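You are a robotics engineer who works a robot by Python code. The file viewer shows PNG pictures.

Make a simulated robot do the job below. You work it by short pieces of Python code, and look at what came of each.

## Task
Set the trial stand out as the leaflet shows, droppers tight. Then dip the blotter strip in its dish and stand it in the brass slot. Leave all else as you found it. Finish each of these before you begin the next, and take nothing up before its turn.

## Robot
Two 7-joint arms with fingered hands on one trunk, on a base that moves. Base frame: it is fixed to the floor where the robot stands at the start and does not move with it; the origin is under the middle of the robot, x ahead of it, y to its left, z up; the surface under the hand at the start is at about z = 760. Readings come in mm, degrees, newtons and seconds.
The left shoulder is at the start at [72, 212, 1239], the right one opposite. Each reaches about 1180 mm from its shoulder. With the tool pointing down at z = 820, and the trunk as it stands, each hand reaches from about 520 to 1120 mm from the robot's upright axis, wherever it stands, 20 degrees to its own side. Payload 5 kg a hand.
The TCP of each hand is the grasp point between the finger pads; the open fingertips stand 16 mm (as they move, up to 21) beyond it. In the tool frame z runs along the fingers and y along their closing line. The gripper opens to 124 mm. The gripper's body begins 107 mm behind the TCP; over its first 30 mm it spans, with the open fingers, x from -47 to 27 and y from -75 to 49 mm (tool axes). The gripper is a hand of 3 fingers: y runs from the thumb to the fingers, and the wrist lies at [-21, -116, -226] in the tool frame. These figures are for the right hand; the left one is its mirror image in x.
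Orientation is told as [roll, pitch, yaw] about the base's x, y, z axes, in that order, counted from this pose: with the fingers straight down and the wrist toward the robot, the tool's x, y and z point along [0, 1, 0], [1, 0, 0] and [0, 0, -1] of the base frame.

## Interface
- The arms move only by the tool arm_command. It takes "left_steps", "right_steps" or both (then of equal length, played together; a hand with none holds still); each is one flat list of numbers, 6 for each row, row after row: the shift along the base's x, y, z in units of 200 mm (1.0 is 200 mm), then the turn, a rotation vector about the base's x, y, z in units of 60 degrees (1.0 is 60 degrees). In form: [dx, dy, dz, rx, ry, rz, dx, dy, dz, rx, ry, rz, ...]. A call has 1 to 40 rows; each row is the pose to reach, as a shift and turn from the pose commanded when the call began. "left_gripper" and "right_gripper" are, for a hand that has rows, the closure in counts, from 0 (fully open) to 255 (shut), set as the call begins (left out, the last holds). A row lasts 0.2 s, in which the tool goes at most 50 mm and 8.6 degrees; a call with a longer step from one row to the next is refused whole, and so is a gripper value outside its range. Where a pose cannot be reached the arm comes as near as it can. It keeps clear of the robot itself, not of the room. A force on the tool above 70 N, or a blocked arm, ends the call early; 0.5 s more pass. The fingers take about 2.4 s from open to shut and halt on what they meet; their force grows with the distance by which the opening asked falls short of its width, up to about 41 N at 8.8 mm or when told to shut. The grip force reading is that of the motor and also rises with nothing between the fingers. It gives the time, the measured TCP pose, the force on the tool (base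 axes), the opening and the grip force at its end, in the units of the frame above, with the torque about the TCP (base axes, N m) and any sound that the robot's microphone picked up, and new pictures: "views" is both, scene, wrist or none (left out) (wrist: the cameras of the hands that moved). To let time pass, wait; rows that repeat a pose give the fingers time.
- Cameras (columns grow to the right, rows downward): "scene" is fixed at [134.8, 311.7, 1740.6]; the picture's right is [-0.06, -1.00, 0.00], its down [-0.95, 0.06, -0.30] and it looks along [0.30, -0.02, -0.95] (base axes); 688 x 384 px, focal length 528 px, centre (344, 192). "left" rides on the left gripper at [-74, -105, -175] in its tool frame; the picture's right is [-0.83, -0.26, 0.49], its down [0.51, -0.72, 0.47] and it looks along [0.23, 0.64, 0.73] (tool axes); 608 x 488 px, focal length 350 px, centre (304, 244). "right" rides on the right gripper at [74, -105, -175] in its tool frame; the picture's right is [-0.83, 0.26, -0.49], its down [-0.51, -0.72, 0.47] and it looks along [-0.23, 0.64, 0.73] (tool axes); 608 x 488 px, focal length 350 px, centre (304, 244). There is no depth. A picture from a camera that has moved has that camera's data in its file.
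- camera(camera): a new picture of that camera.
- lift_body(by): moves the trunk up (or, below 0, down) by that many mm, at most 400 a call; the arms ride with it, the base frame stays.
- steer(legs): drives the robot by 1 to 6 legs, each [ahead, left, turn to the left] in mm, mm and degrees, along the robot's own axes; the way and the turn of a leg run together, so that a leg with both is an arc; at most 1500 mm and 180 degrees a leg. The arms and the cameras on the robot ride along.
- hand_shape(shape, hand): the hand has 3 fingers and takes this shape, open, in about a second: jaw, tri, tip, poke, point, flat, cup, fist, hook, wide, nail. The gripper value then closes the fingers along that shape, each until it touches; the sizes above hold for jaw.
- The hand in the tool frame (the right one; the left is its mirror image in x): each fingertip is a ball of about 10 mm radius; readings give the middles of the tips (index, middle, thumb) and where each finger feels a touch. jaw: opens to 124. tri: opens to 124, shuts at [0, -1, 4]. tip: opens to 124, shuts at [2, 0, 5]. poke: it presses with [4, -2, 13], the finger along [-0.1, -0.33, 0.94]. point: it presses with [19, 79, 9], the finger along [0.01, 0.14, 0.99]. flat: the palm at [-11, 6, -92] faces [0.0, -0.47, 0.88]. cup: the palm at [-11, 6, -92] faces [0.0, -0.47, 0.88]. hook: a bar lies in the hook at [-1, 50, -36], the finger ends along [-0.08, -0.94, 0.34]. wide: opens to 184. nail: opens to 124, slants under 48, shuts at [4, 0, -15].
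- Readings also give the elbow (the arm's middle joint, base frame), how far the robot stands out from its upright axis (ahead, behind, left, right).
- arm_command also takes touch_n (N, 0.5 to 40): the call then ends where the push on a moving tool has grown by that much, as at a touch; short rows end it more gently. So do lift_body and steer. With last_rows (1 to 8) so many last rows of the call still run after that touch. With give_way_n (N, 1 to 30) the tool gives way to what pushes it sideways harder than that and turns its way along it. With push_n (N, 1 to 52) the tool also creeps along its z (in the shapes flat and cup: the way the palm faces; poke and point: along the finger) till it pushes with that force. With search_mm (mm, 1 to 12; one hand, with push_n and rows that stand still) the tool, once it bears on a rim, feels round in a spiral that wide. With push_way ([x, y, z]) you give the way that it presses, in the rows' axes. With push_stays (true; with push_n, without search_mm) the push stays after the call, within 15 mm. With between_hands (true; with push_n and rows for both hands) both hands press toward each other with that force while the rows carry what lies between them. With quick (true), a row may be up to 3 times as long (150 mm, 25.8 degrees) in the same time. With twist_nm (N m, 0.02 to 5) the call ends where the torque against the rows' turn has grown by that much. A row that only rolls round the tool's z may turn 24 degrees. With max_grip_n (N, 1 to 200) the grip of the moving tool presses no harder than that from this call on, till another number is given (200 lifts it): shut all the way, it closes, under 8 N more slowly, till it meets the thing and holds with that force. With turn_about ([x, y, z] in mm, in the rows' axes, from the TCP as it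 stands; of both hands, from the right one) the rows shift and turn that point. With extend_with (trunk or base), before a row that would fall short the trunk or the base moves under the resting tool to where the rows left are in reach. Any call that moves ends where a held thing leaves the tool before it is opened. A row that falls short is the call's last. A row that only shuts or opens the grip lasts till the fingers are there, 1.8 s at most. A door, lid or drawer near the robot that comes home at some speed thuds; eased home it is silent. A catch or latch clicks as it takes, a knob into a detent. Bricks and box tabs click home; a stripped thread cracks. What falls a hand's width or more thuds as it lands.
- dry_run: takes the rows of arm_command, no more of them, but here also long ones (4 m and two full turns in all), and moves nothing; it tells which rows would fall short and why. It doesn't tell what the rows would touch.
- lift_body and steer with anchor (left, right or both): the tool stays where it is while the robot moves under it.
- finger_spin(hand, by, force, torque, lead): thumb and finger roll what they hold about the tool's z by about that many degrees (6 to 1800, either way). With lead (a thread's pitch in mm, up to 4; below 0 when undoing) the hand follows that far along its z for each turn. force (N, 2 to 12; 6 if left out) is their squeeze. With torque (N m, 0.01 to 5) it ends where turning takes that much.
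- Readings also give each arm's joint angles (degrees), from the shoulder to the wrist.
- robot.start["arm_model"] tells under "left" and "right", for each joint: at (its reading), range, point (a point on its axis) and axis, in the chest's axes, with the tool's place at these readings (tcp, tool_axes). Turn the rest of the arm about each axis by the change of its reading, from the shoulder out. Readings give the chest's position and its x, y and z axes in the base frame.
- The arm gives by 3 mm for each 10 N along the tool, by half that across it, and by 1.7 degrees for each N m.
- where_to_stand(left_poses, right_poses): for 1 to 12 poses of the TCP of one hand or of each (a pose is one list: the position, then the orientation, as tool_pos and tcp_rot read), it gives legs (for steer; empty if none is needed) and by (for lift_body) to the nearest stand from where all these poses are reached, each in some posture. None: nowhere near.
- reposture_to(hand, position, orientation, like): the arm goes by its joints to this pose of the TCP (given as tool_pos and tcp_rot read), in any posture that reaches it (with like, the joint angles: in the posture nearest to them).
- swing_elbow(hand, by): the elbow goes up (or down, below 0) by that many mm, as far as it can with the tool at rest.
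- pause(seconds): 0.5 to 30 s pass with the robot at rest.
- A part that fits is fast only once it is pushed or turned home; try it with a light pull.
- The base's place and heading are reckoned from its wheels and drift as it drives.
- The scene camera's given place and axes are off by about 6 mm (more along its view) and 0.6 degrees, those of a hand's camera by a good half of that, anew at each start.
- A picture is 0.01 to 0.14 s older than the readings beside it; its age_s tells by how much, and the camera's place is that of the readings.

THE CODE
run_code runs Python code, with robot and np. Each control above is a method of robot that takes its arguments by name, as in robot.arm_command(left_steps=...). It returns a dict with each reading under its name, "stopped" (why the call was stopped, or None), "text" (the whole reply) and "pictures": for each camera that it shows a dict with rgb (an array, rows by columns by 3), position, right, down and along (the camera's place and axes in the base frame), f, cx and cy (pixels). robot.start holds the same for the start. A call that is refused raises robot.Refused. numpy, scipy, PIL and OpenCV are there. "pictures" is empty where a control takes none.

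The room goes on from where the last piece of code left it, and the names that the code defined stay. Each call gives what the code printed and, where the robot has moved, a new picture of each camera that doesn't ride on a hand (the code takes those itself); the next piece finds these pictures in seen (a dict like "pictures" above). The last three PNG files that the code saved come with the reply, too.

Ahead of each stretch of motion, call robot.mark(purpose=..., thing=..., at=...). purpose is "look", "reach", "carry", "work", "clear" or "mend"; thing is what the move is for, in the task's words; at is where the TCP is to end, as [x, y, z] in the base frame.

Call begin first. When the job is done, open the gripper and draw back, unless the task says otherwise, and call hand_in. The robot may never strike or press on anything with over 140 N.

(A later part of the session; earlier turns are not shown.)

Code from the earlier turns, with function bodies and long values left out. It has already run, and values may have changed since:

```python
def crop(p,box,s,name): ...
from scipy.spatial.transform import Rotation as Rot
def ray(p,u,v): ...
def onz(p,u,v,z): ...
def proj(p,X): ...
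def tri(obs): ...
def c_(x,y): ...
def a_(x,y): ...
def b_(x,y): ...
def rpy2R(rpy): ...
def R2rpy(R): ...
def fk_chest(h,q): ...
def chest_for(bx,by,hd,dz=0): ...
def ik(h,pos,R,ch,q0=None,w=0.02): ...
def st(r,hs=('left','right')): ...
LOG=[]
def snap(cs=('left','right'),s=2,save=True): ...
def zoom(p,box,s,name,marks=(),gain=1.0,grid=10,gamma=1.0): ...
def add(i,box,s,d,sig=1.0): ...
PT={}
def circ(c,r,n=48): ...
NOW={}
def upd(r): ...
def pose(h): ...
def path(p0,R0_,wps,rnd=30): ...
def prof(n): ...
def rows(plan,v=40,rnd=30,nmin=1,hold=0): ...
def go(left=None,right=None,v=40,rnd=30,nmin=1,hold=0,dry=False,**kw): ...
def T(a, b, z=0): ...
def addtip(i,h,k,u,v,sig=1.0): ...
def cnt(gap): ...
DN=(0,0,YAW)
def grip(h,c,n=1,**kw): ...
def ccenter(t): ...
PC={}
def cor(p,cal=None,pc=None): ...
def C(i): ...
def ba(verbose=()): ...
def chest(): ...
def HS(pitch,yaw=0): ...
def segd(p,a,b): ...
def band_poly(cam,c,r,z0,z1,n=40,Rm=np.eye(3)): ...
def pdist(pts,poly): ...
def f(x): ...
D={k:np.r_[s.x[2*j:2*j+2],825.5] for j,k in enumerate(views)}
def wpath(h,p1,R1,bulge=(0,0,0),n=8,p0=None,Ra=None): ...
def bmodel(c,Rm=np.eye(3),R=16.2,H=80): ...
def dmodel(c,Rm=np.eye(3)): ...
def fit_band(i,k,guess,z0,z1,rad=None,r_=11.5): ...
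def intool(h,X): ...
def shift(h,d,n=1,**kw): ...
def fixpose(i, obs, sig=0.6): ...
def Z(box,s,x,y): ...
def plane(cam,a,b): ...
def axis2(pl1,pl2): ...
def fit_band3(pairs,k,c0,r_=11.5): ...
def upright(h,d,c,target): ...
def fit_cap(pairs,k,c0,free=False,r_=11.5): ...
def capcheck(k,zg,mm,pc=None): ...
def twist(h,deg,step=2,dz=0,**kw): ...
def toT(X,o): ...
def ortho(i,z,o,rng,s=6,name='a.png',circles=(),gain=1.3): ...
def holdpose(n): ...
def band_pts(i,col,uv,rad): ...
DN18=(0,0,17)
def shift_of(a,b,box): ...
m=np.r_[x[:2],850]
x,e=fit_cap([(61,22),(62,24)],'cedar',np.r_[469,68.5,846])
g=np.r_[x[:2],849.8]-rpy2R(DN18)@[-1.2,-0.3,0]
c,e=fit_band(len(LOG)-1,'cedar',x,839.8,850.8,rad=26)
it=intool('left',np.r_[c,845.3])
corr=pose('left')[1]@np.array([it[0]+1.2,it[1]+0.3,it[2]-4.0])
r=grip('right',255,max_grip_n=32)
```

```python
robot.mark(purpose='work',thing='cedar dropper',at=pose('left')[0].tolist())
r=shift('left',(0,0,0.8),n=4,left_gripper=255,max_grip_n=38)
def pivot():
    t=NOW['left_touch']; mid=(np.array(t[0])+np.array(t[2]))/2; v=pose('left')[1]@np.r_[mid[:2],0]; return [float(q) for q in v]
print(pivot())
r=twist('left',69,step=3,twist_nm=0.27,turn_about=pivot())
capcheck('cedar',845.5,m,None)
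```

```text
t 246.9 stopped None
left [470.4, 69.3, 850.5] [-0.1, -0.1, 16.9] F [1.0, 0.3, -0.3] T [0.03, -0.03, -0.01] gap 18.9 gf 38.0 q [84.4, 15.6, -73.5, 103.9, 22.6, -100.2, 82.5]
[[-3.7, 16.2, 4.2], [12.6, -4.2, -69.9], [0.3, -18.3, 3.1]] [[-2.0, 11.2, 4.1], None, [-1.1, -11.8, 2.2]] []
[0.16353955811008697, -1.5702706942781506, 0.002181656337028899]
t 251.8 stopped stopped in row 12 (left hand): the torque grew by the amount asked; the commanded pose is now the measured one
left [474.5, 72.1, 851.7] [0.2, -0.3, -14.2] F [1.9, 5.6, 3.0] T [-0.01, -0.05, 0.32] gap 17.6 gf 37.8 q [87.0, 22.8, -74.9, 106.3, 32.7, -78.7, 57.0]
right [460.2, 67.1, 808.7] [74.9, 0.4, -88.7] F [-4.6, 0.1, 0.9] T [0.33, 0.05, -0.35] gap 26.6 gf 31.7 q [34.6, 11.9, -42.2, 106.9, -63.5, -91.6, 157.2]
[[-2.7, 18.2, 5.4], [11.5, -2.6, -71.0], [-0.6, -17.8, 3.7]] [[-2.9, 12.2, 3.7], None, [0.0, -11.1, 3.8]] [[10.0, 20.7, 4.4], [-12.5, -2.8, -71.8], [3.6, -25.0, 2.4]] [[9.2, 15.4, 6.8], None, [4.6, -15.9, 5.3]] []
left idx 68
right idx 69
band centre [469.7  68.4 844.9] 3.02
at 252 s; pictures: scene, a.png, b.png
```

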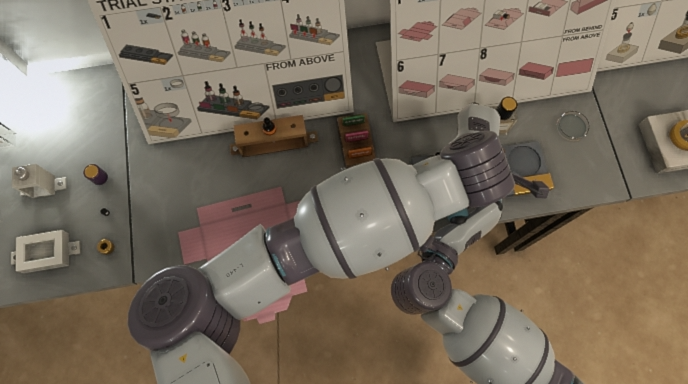

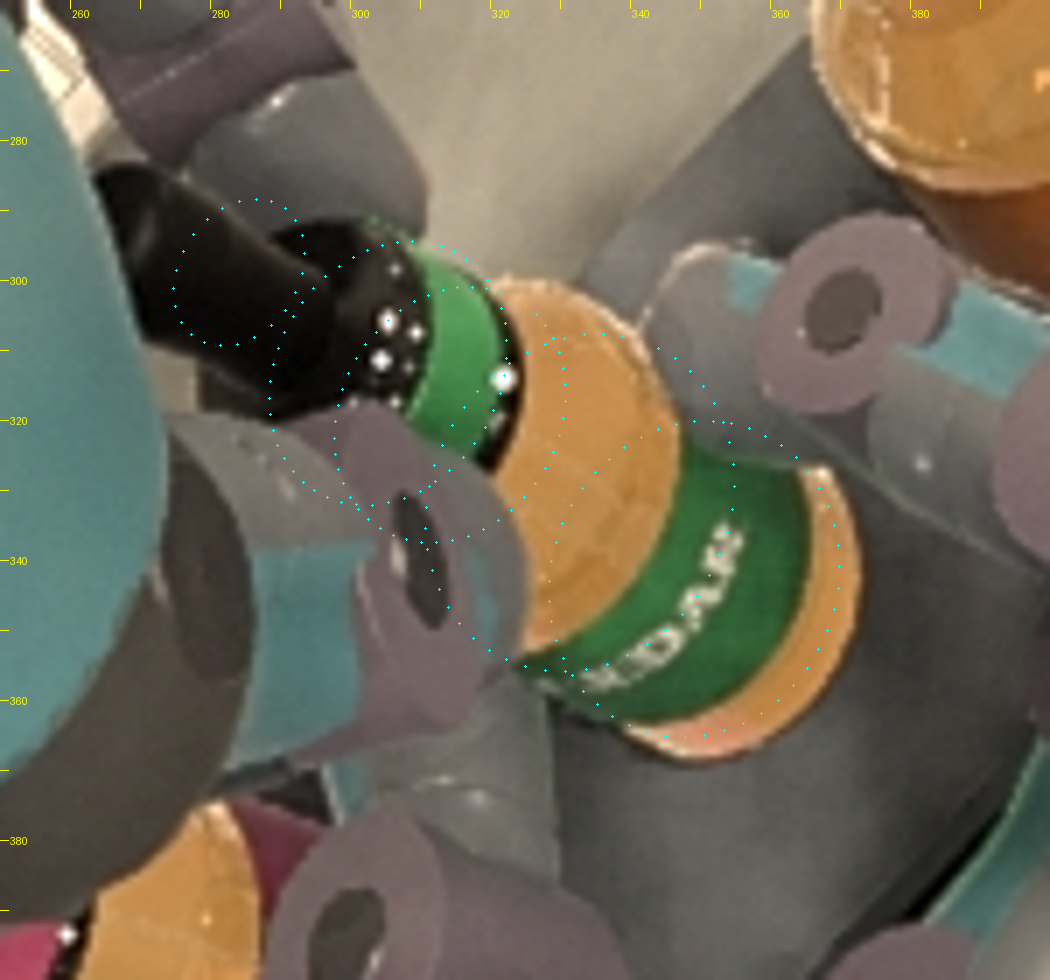

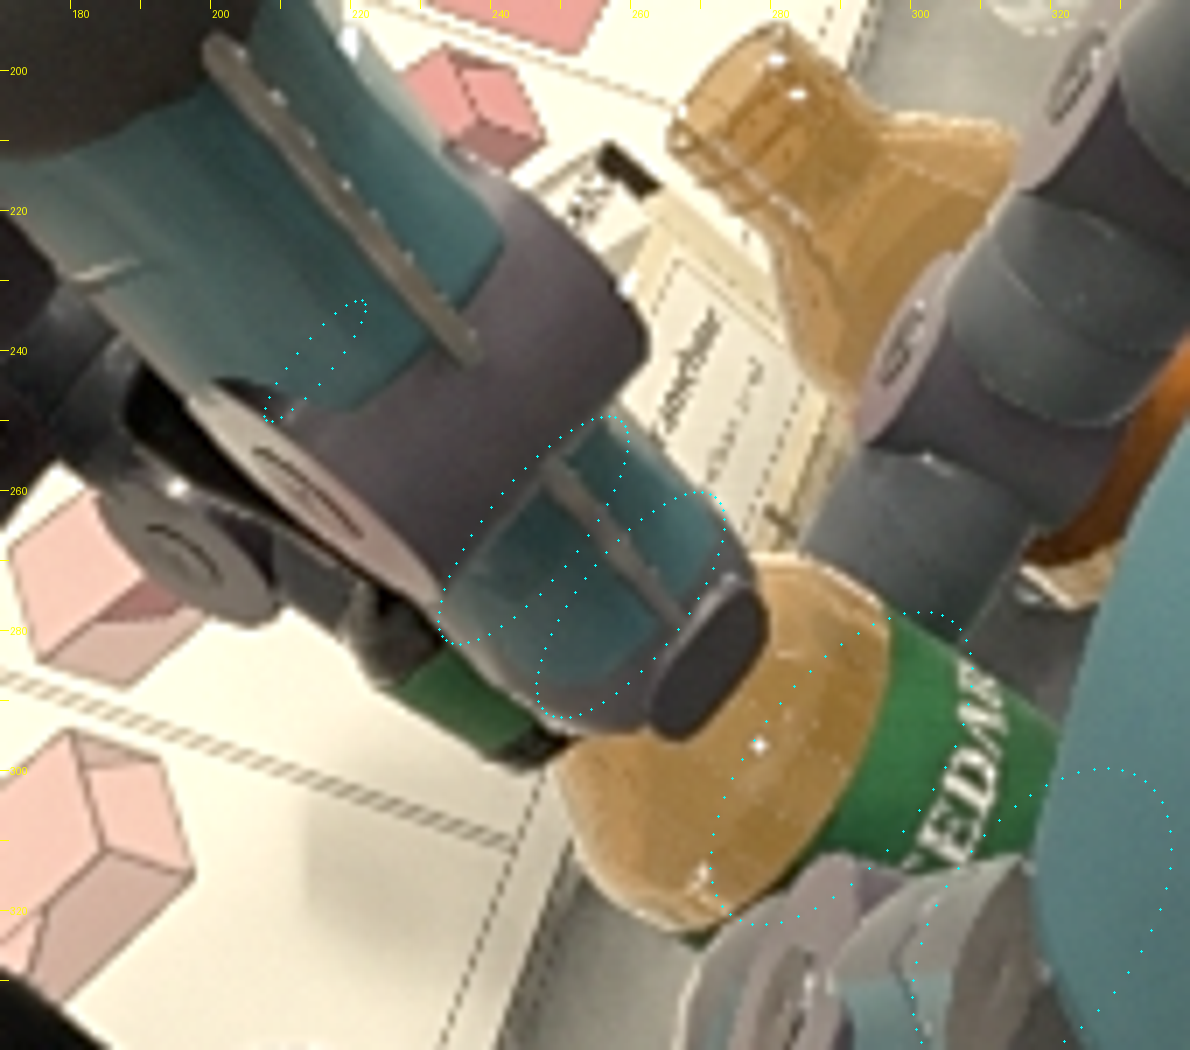

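```python
pl,Rl=pose('left');pr,Rr_=pose('right')
robot.mark(purpose='clear',thing='cedar dropper',at=(pl+[0,0,60]).tolist())
r=upd(robot.arm_command(left_steps=[0.]*6,right_steps=[0.]*6,left_gripper=cnt(38),right_gripper=cnt(37))); st(r)
pl,Rl=pose('left');pr,Rr_=pose('right')
Rh=HS(15,0)
def holdpose(n): return np.r_[n[:2],810]-Rh@[0.8,-0.8,4.8]
hold3=holdpose(PT['n3'])
TL=Rot.from_rotvec(np.radians(-3.2)*T(0,1)).as_matrix()@rpy2R(DN)
g=np.r_[552.0,431.8,843.2]+T(0.2,0)
lw=[(pl+[-2,-2,75],Rl),((505,340,925),TL),(g+[0,0,66],TL),(g+[0,0,28],TL)]
rw=[(pr+T(-48,0,8),Rr_),(hold3+T(-50,0,8),Rh),(hold3+T(-34,0,5),Rh)]
go(lw,rw,dry=True)
robot.mark(purpose='reach',thing='amber dropper and amber bottle',at=g.tolist())
r=go(lw,rw,v=42,rnd=14)
o=snap()
```

```text
t 254.3 stopped None
left [473.7, 72.4, 852.7] [0.3, -0.4, -13.6] F [0.0, -0.2, 1.3] T [0.02, 0.01, -0.03] gap 39.3 gf 0.1 q [86.9, 22.9, -74.8, 106.3, 32.4, -79.0, 57.4]
right [459.8, 67.2, 808.2] [74.7, 0.9, -89.3] F [-0.4, 0.2, 0.4] T [0.0, -0.03, 0.0] gap 39.2 gf 0.0 q [34.6, 11.4, -42.0, 106.7, -63.6, -91.9, 157.4]
every row is in reach
left fingertips at the last pose, as now bent (base frame): [[580.0, 430.0, 865.0], [542.0, 441.0, 926.0], [521.0, 426.0, 863.0]]
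right fingertips at the last pose, as now bent (base frame): [[450.0, -23.0, 827.0], [368.0, -4.0, 823.0], [438.0, 32.0, 819.0]]
t 257.8 stopped None
left [548.4, 430.7, 869.1] [-0.2, -2.7, 5.4] F [0.7, -0.1, 0.8] T [-0.02, 0.02, -0.04] gap 39.3 gf 0.0 q [84.6, 49.7, -64.5, 101.7, 40.3, -66.3, 50.9]
right [438.7, 1.3, 816.6] [75.5, -0.5, -82.7] F [0.4, 0.1, -0.2] T [0.0, 0.0, 0.01] gap 38.1 gf 0.1 q [29.2, 22.2, -39.6, 116.1, -58.6, -85.8, 157.0]
left idx 70
right idx 71
at 258 s; pictures: scene, left.png, right.png
```

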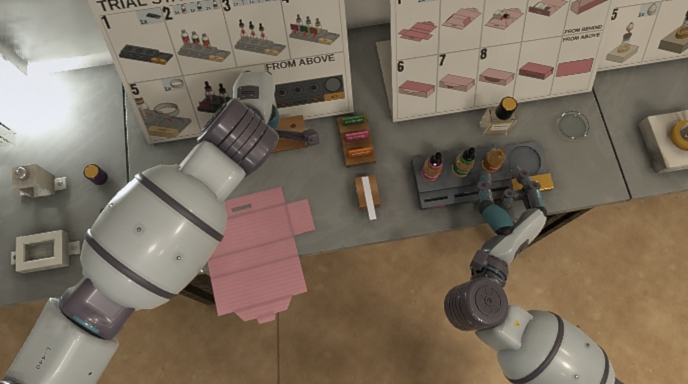

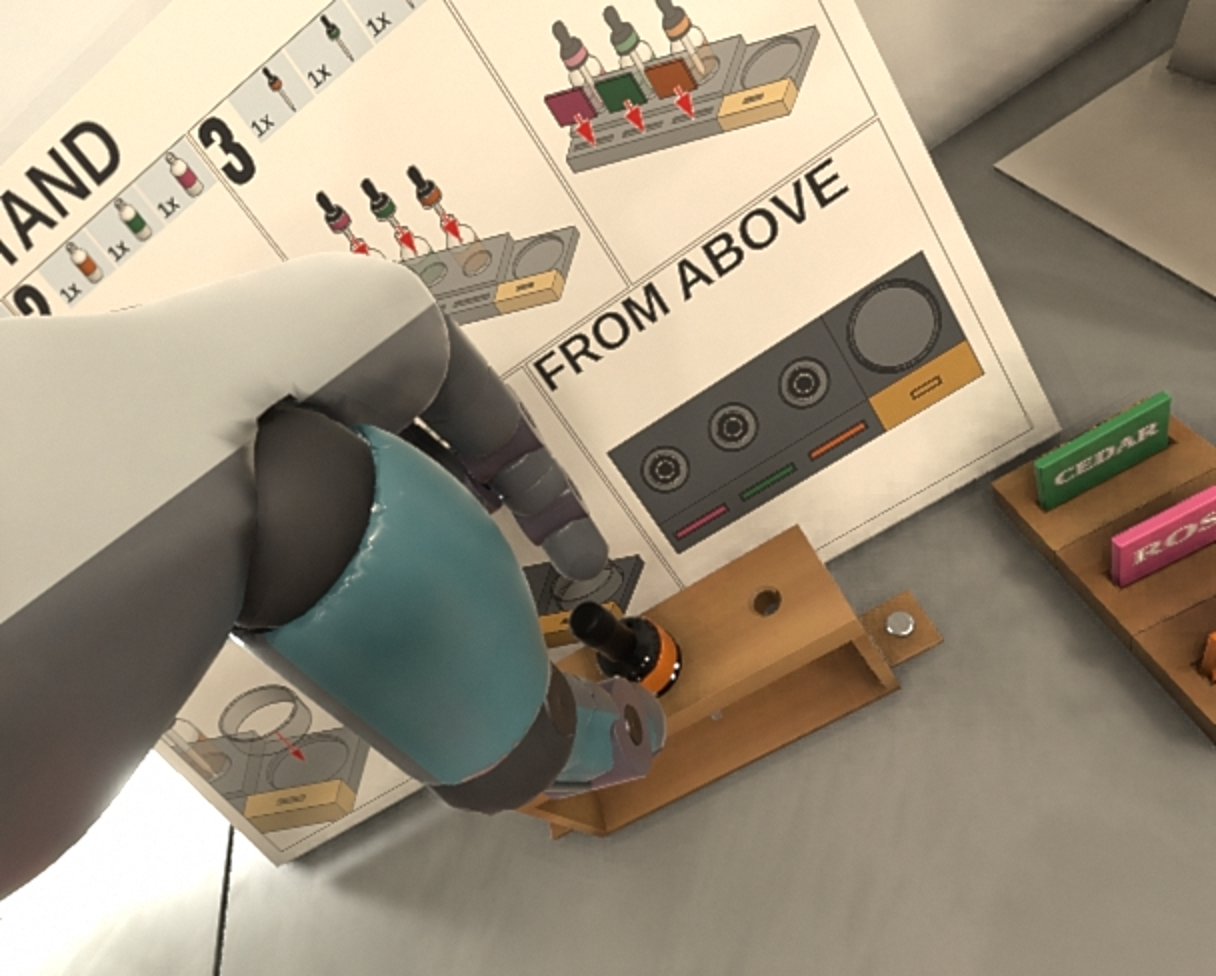

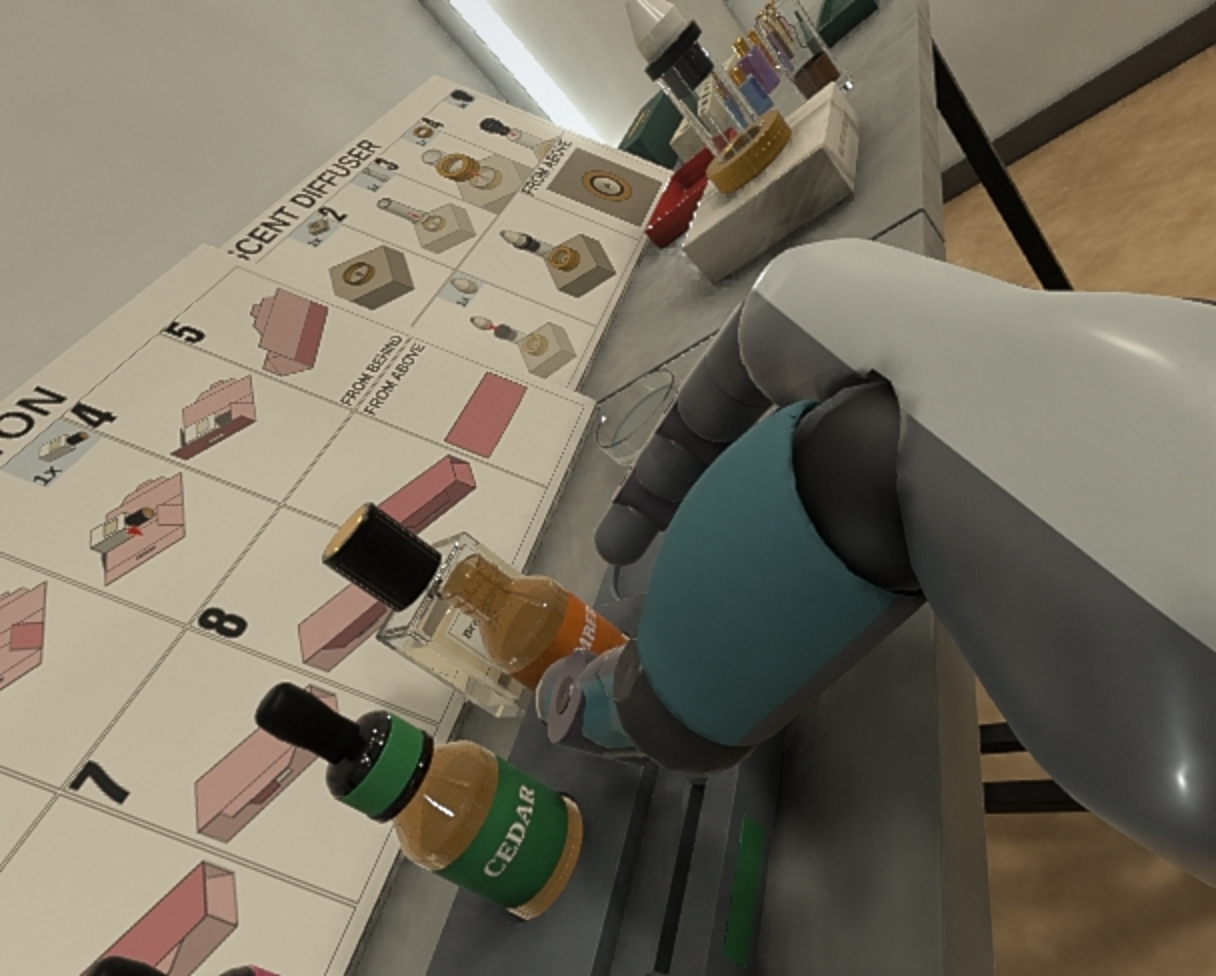

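```python
c,e=fit_band(70,'amber',D['amber'],831,842); print(c,e)
ms=bmodel(np.r_[PT['n3'][:2],769.5])+bmodel([470.3,67.3,769.5])[:2]
zoom(LOG[71],(150,230,350,470),5,'b.png',[proj(C(71),q) for q in ms]+[proj(C(71),PT[k]) for k in('perf',)],gain=1.5)
zoom(LOG[70],(270,250,430,400),6,'a.png',[proj(C(70),q) for q in dmodel(np.r_[c,828])]+[proj(C(70),PT['rkBR'])],gain=1.2)
print(hold3)
```

```text
[552.7 433.3] 0.7210114740818863
[470.    6.8 810.5]
at 258 s; pictures: b.png, a.png
```

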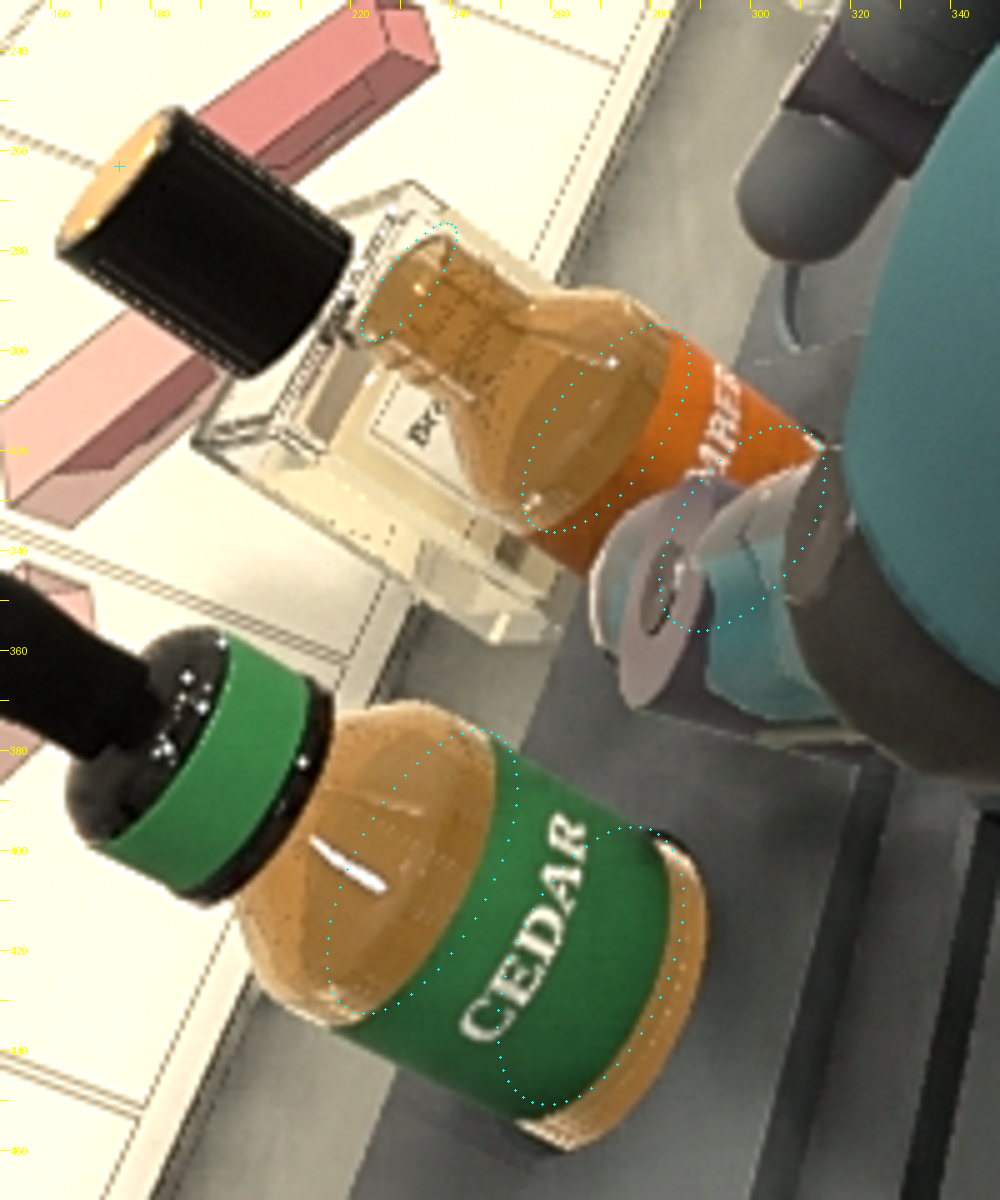

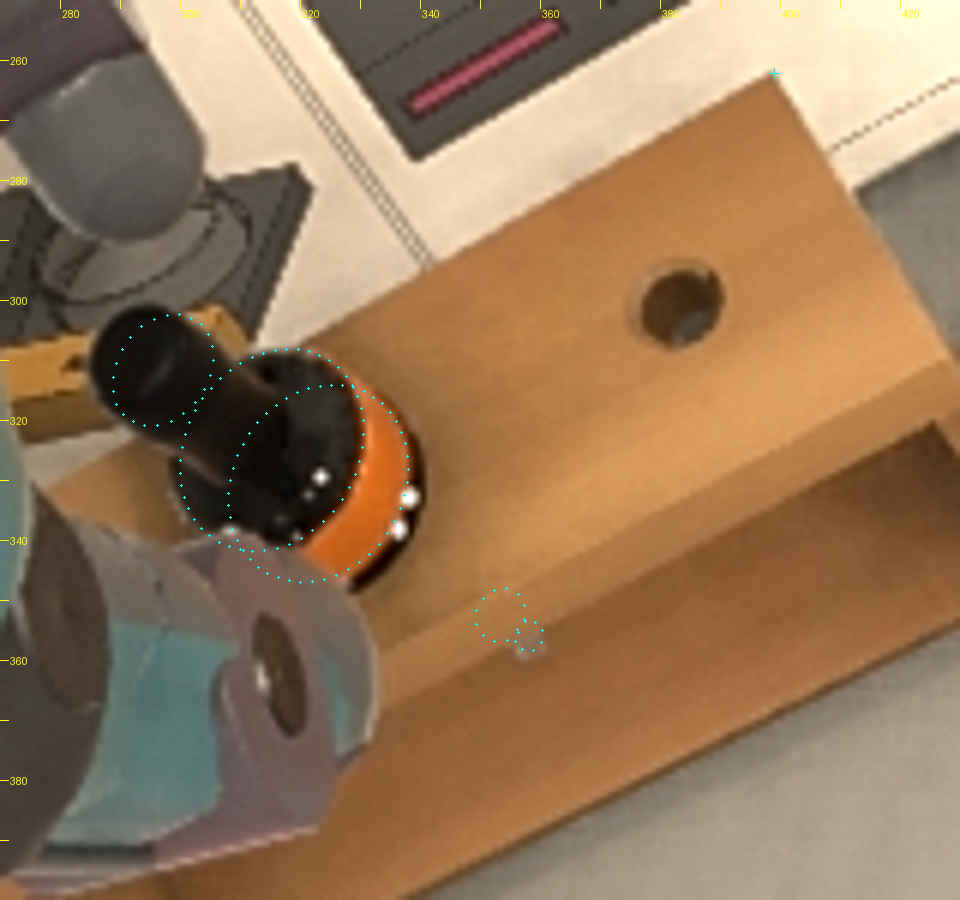

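```python
g=np.r_[552.5,432.8,843.2]+T(0.2,0.8)
hold3=holdpose(PT['n3'])+[0.6,1.2,0]
r=go([(g+[0,0,14],TL),(g,TL)],[(hold3+T(-22,0,3),Rh),(hold3,Rh)],v=8,rnd=8,touch_n=4)
o=snap(save=False); iL,iR=len(LOG)-2,len(LOG)-1
c,e=fit_band(iL,'amber',c,831,842); print(c,e,intool('left',np.r_[c,839]),NOW['left_fingertips'])
print(intool('right',np.r_[PT['n3'][:2],810]),NOW['right_fingertips'],r.get('right_touch'))
ms=bmodel(np.r_[PT['n3'][:2],769.5])
zoom(LOG[iR],(150,200,350,440),4.5,'b.png',[proj(C(iR),q) for q in ms]+[proj(C(iR),PT[k]) for k in('perf',)],gain=1.5)
zoom(LOG[iL],(250,250,400,390),6,'a.png',[proj(C(iL),q) for q in dmodel(np.r_[c,828])]+[proj(C(iL),PT['rkBR'])],gain=1.2)
```

```text
t 259.9 stopped None
left [555.4, 431.5, 843.6] [0.2, -3.3, 6.4] F [-0.1, 0.6, 1.1] T [0.01, 0.02, 0.01] gap 39.3 gf 0.1 q [82.9, 48.5, -64.9, 99.8, 37.2, -64.9, 52.2]
right [471.3, 8.6, 812.4] [74.8, -0.5, -83.4] F [0.5, 0.2, 0.0] T [-0.02, -0.05, 0.0] gap 38.1 gf 0.0 q [32.3, 20.4, -39.1, 112.2, -57.3, -85.0, 156.6]
left idx 72
right idx 73
[553.1 431.5] 0.7085526231895101 [ 0.3 -2.6  4.5] [[-1.5, 29.1, 5.2], [13.8, -4.7, -57.2], [0.3, -30.8, 3.6]]
[-1.4  0.8  3.8] [[0.8, 28.2, 4.3], [-13.0, -4.1, -57.1], [0.1, -29.2, 2.8]] None
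at 260 s; pictures: scene, b.png, a.png
```

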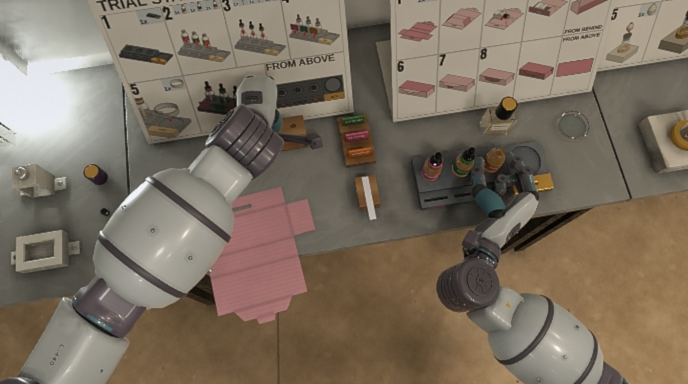

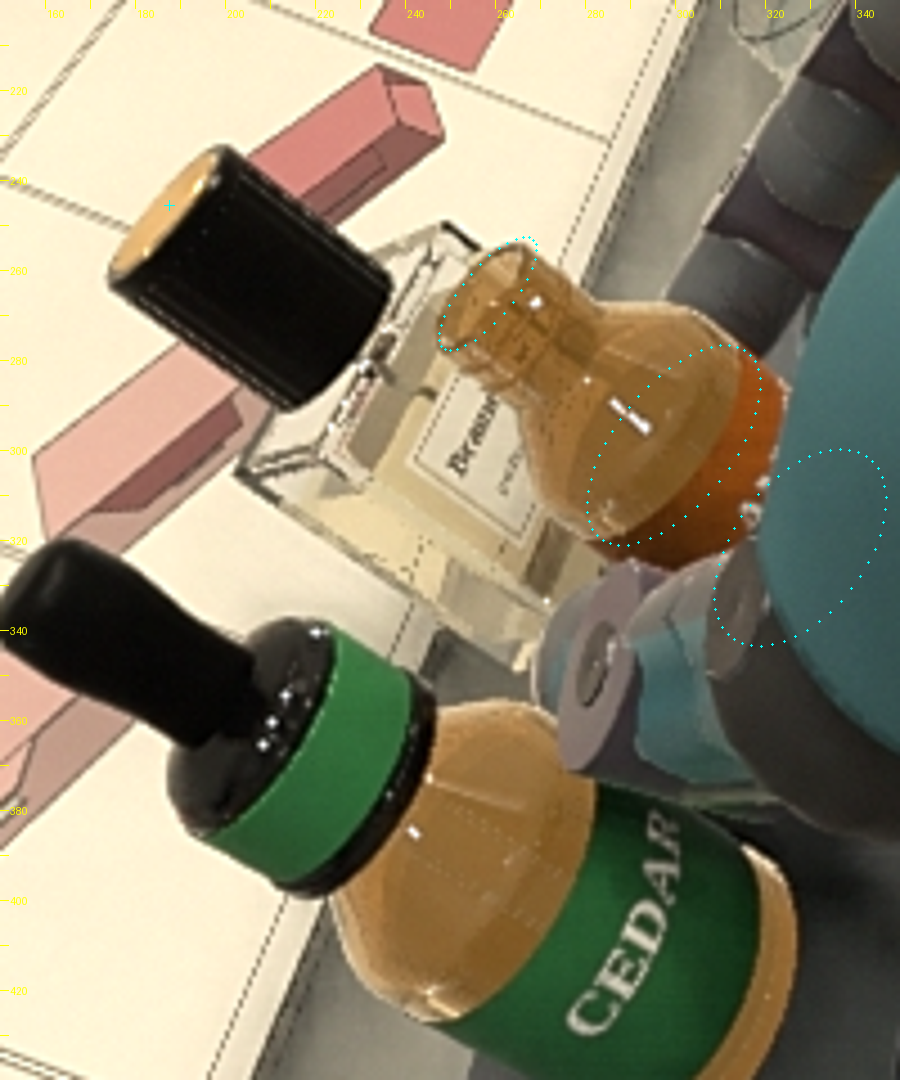

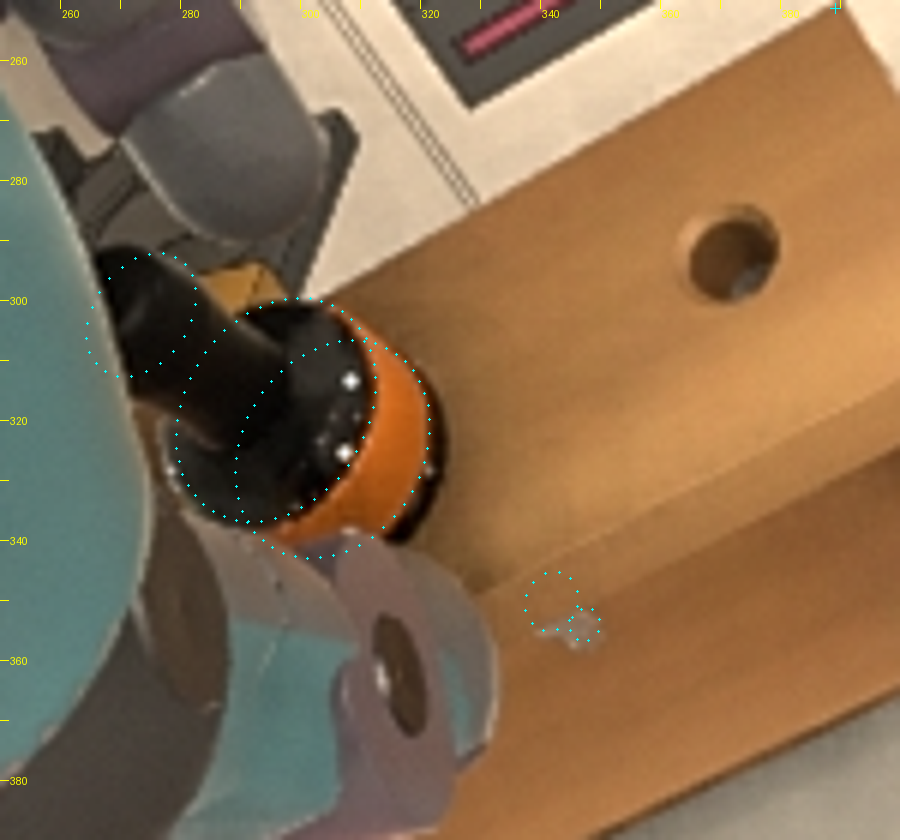

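```python
r=shift('right',T(0,-0.8,-1),n=4,right_gripper=255,max_grip_n=30)
r=shift('left',T(-1.9,0.2),n=5,left_gripper=255,max_grip_n=9)
p,_=pose('left')
assert 17<NOW['left_finger_gap']<24
tgt=np.r_[PT['n3'][:2]+[0.5,0],934]-T(0.3,-1.0)
lw=[(p+[0,0,105],TL),((512,200,955),TL),((503,60,955),TL),((490,22,948),TL),(tgt,TL)]
go(lw,dry=True)
robot.mark(purpose='carry',thing='amber dropper',at=[tgt[0],tgt[1],852])
r=go(lw,v=38,rnd=20)
o=snap(save=False); iL,iR=len(LOG)-2,len(LOG)-1
p,Rm=pose('left'); cap=p+Rm@[-1,0,15.5]
ms=dmodel(cap)+[circ(PT['n3'],8.7,32)]
zoom(LOG[iL],(280,270,400,390),10,'a.png',[proj(C(iL),q) for q in ms],gain=1.2)
zoom(LOG[iR],(90,140,310,310),6,'b.png',[proj(C(iR),q) for q in ms]+[proj(C(iR),PT[k]) for k in('perf','lf2BR')],gain=1.5)
zoom(LOG[iL],(290,170,608,460),4,'c.png',[proj(C(iL),PT[k]) for k in('perf','brs','brBR','brFR','sBR','lf2BR')],gain=1.2)
```

```text
t 261.2 stopped None
right [470.3, 8.2, 811.2] [74.8, -0.5, -83.4] F [-0.3, -0.3, 0.6] T [-0.03, -0.03, 0.0] gap 27.1 gf 30.4 q [32.3, 20.4, -39.0, 112.0, -57.2, -84.8, 156.7]
[[2.3, 21.8, 5.0], [-12.2, -3.9, -64.3], [-0.4, -24.6, 3.3]] [[1.1, 15.5, 3.9], None, [0.8, -18.1, 4.5]] []
t 262.8 stopped None
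left [552.8, 429.7, 844.1] [0.2, -3.3, 6.4] F [-1.9, -0.1, 1.0] T [-0.02, 0.04, 0.03] gap 20.4 gf 8.8 q [82.8, 48.6, -64.8, 100.2, 37.2, -65.0, 52.3]
[[-1.6, 17.7, 4.1], [13.3, -4.1, -60.5], [-0.3, -20.1, 4.6]] [[0.0, 11.4, 3.9], None, [2.2, -14.0, 7.6]] []
every row is in reach
left fingertips at the last pose, as now bent (base frame): [[493.0, 11.0, 929.0], [466.0, 23.0, 993.0], [455.0, 9.0, 928.0]]
t 266.9 stopped None
left [474.0, 10.4, 932.3] [-0.2, -3.6, 6.4] F [0.5, 0.8, -0.6] T [0.0, 0.02, 0.0] gap 20.1 gf 3.8 q [91.5, 11.5, -73.8, 105.0, 26.5, -99.5, 77.1]
  > left_touch: [[0.0, 12.9, 3.6], -, [0.7, -10.8, 4.1]]
  > right_touch: [[1.3, 17.2, 3.9], -, [0.3, -16.3, 4.7]]
left idx 74
right idx 75
at 267 s; pictures: scene, a.png, b.png, c.png
```

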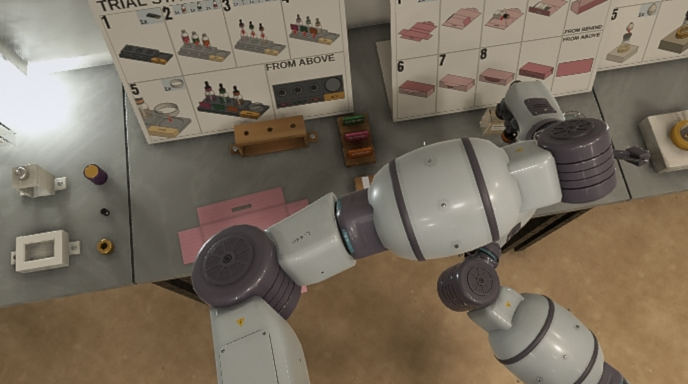

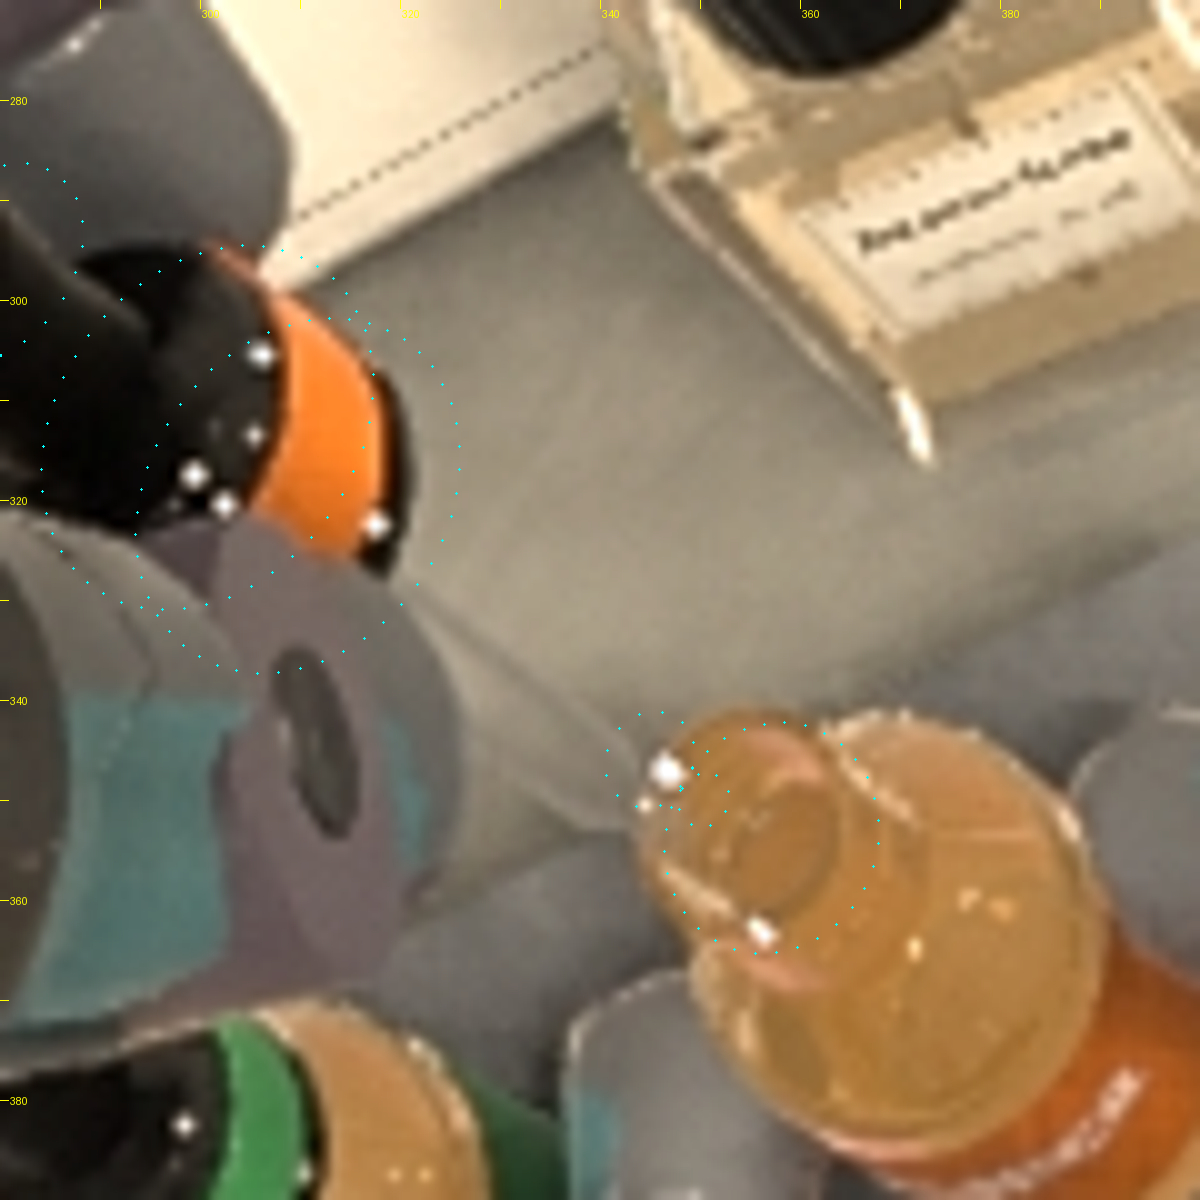

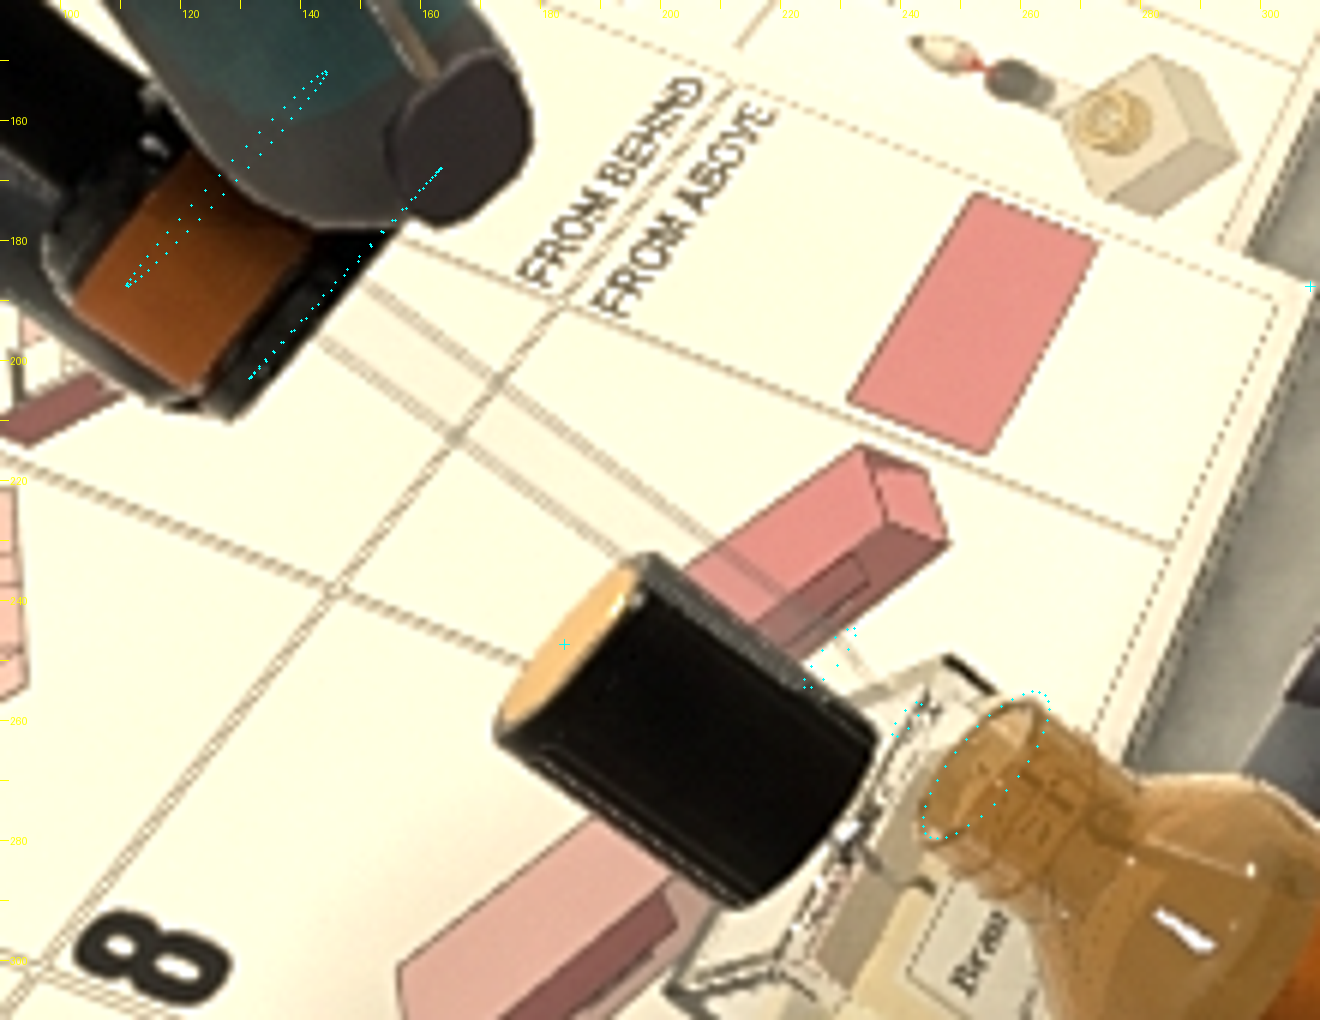

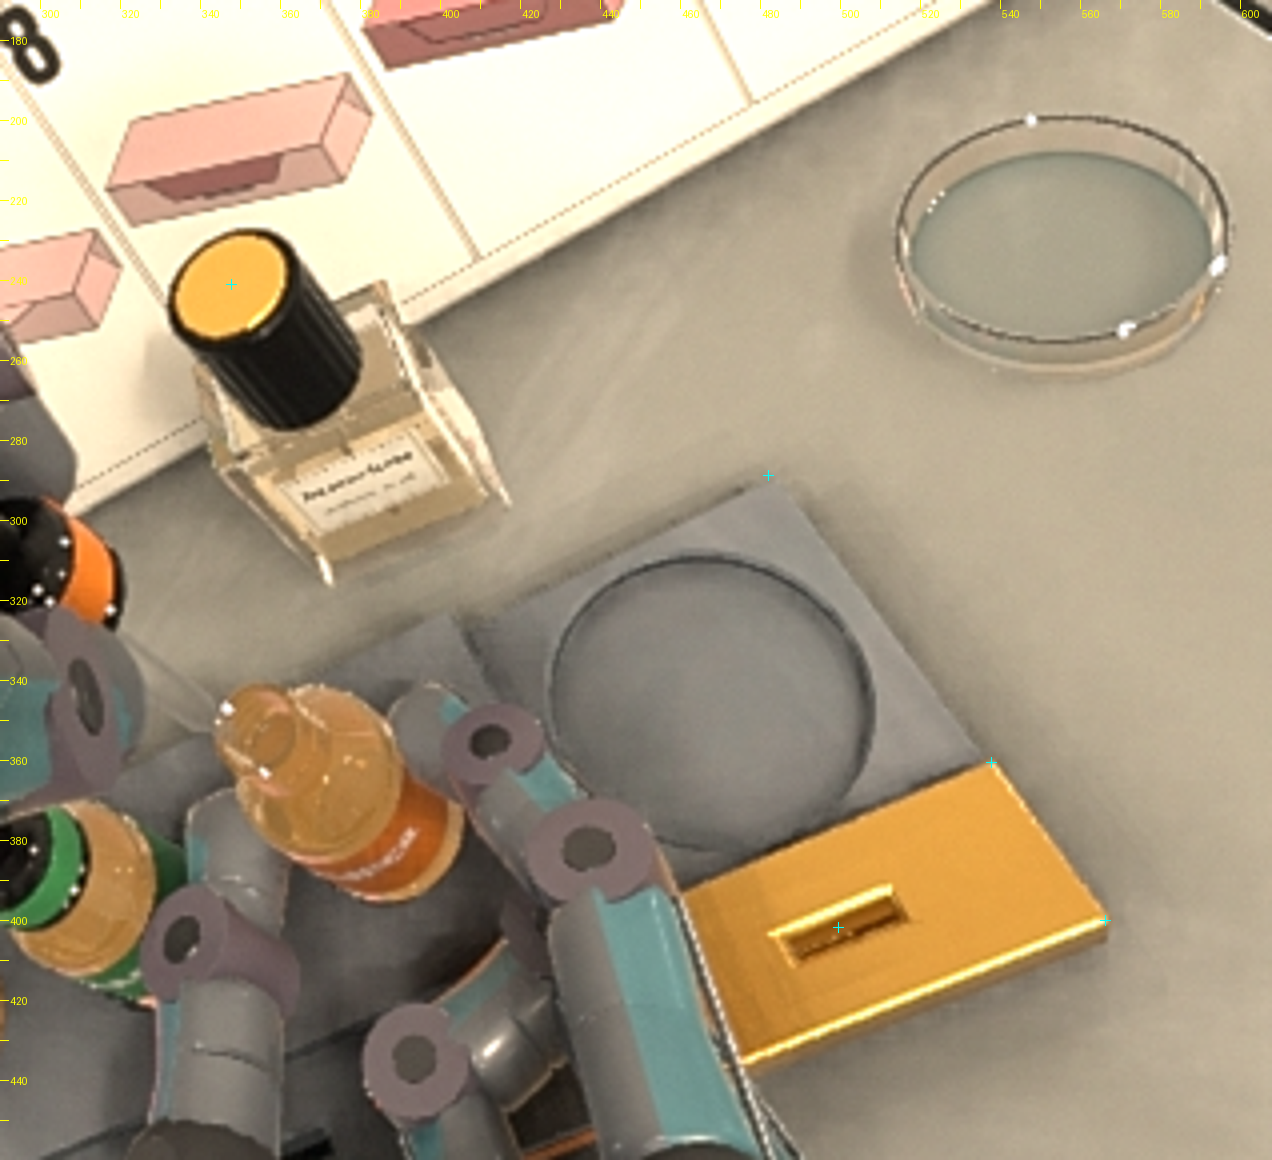

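```python
lb=(280,270);rb=(90,140);cb=(290,170)
fixpose(74,[(PT['perf'],Z(cb,4,231,285)),(PT['brs'],Z(cb,4,840,926)),(PT['brBR'],Z(cb,4,993,760)),(PT['brFR'],Z(cb,4,1110,922))])
fixpose(75,[(PT['perf'],Z(rb,6,565,645)),(PT['lf2BR'],Z(rb,6,1313,289))])
mouth=tri([(C(74),*Z(lb,10,743,820)),(C(75),*Z(rb,6,983,772))]);print('mouth',mouth)
plL=plane(C(74),Z(lb,10,440,668),(Z(lb,10,605,725)+Z(lb,10,560,810))/2)
plR=plane(C(75),(Z(rb,6,370,288)+Z(rb,6,328,343))/2,(Z(rb,6,680,514)+Z(rb,6,643,566))/2)
d,at=axis2(plL,plR);print(d*100,at(926),at(858),'tcp',pose('left')[0])
x,e=fit_cap([(74,28),(75,34)],'amber',cap+[0,3,8.5]);print(x,e)
zoom(LOG[74],(300,305,375,375),14,'a.png',[proj(C(74),at(z)) for z in(900,880,868,858)],gain=1.3)
```

```text
74 [0.16, 0.15, -0.29, 0.09, -0.0, -0.04] [ 0.2 -0.2  0.2  0.3  0.1  0.3 -0.5 -0.5]
75 [0.04, -0.07, 0.08, -0.06, -0.03, 0.01] [ 0.1  0.  -0.1 -0.1]
mouth (array([475.9,   9.3, 849.4]), [1.0, 1.0])
[ 3.2  3.8 99.9] [474.   13.5 926. ] [471.8  10.9 858. ] tcp [474.   10.4 932.3]
[474.5  13.2 928.7  -0.    0. ] 1.0111977409961979
at 267 s; pictures: a.png
```

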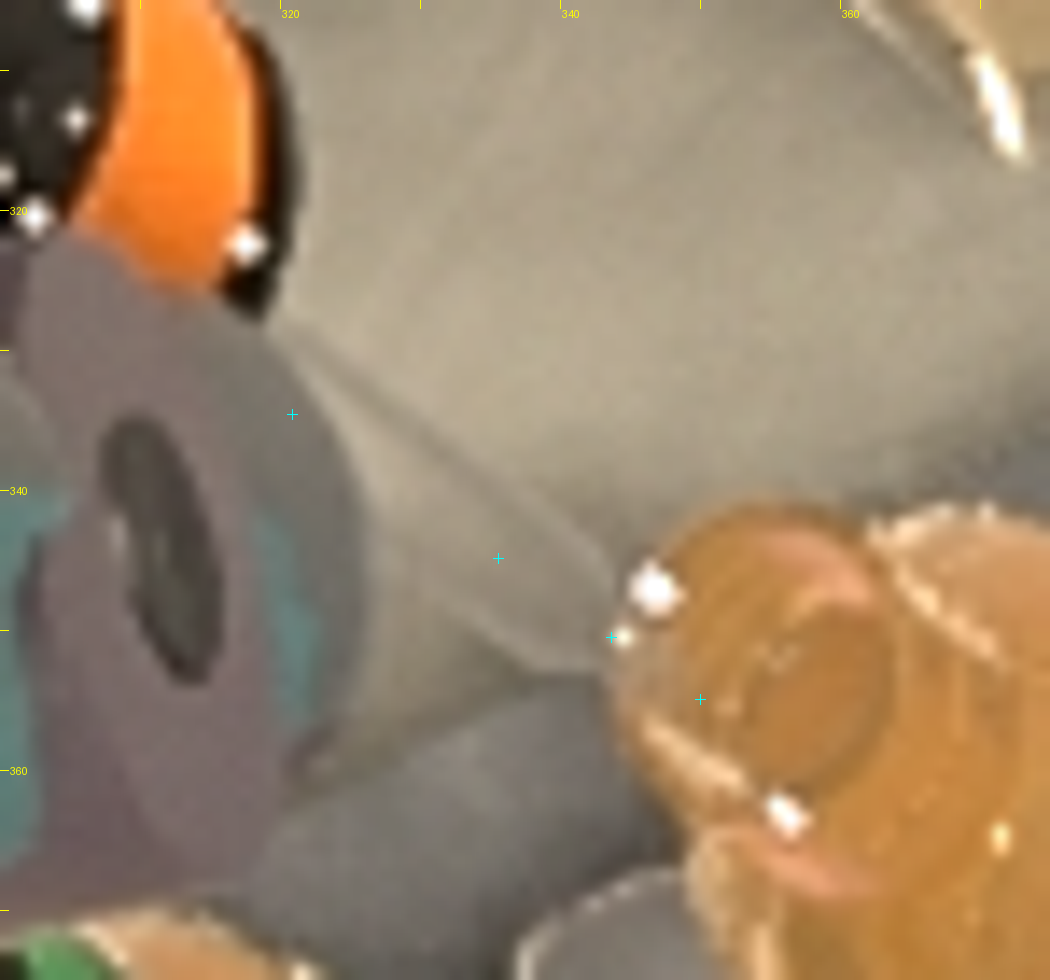

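```python
c=at(927); m=mouth[0]
p1,R1_=upright('left',d,c,np.r_[m[:2],923])
print(p1,R2rpy(R1_))
r=go([(p1,R1_),(p1-[0,0,58],R1_)],v=10,rnd=3,touch_n=3)
o=snap(save=False); iL,iR=len(LOG)-2,len(LOG)-1; PC[iR]=PC[75]
x,e=fit_cap([(iL,22),(iR,20)],'amber',np.r_[m[:2],866]);print(x,e,m)
ms=dmodel(np.r_[m[:2],x[2]-8.5])[:3]+bmodel(np.r_[m[:2],769.5])+[circ(np.r_[m[:2],836],8.5,32)]
zoom(LOG[iL],(260,270,390,390),8,'a.png',[proj(C(iL),q) for q in ms],gain=1.2)
zoom(LOG[iR],(170,190,330,330),8,'b.png',[proj(C(iR),q) for q in ms],gain=1.6,gamma=0.8)
zoom(LOG[iL],(260,110,608,420),3.5,'c.png',[proj(C(iL),PT[k]) for k in('perf','brs','brBR','brFR')],gain=1.2)
```

```text
[475.7   5.9 928.2] [ 1.8 -5.6  6.2]
t 270.3 stopped None
left [477.5, 5.7, 870.2] [1.8, -5.7, 6.3] F [0.3, -0.9, -0.4] T [0.01, -0.02, 0.0] gap 20.1 gf 3.5 q [89.3, 11.1, -79.0, 102.3, 21.1, -96.0, 78.9]
  > left_touch: [[0.3, 13.2, 3.3], -, [1.5, -10.9, 4.2]]
  > right_touch: [[1.0, 16.7, 3.2], -, [1.0, -16.8, 5.0]]
left idx 76
right idx 77
[475.7   9.4 865.9  -0.   -0. ] 1.7316912055138005 [475.9   9.3 849.4]
at 270 s; pictures: scene, a.png, b.png, c.png
```

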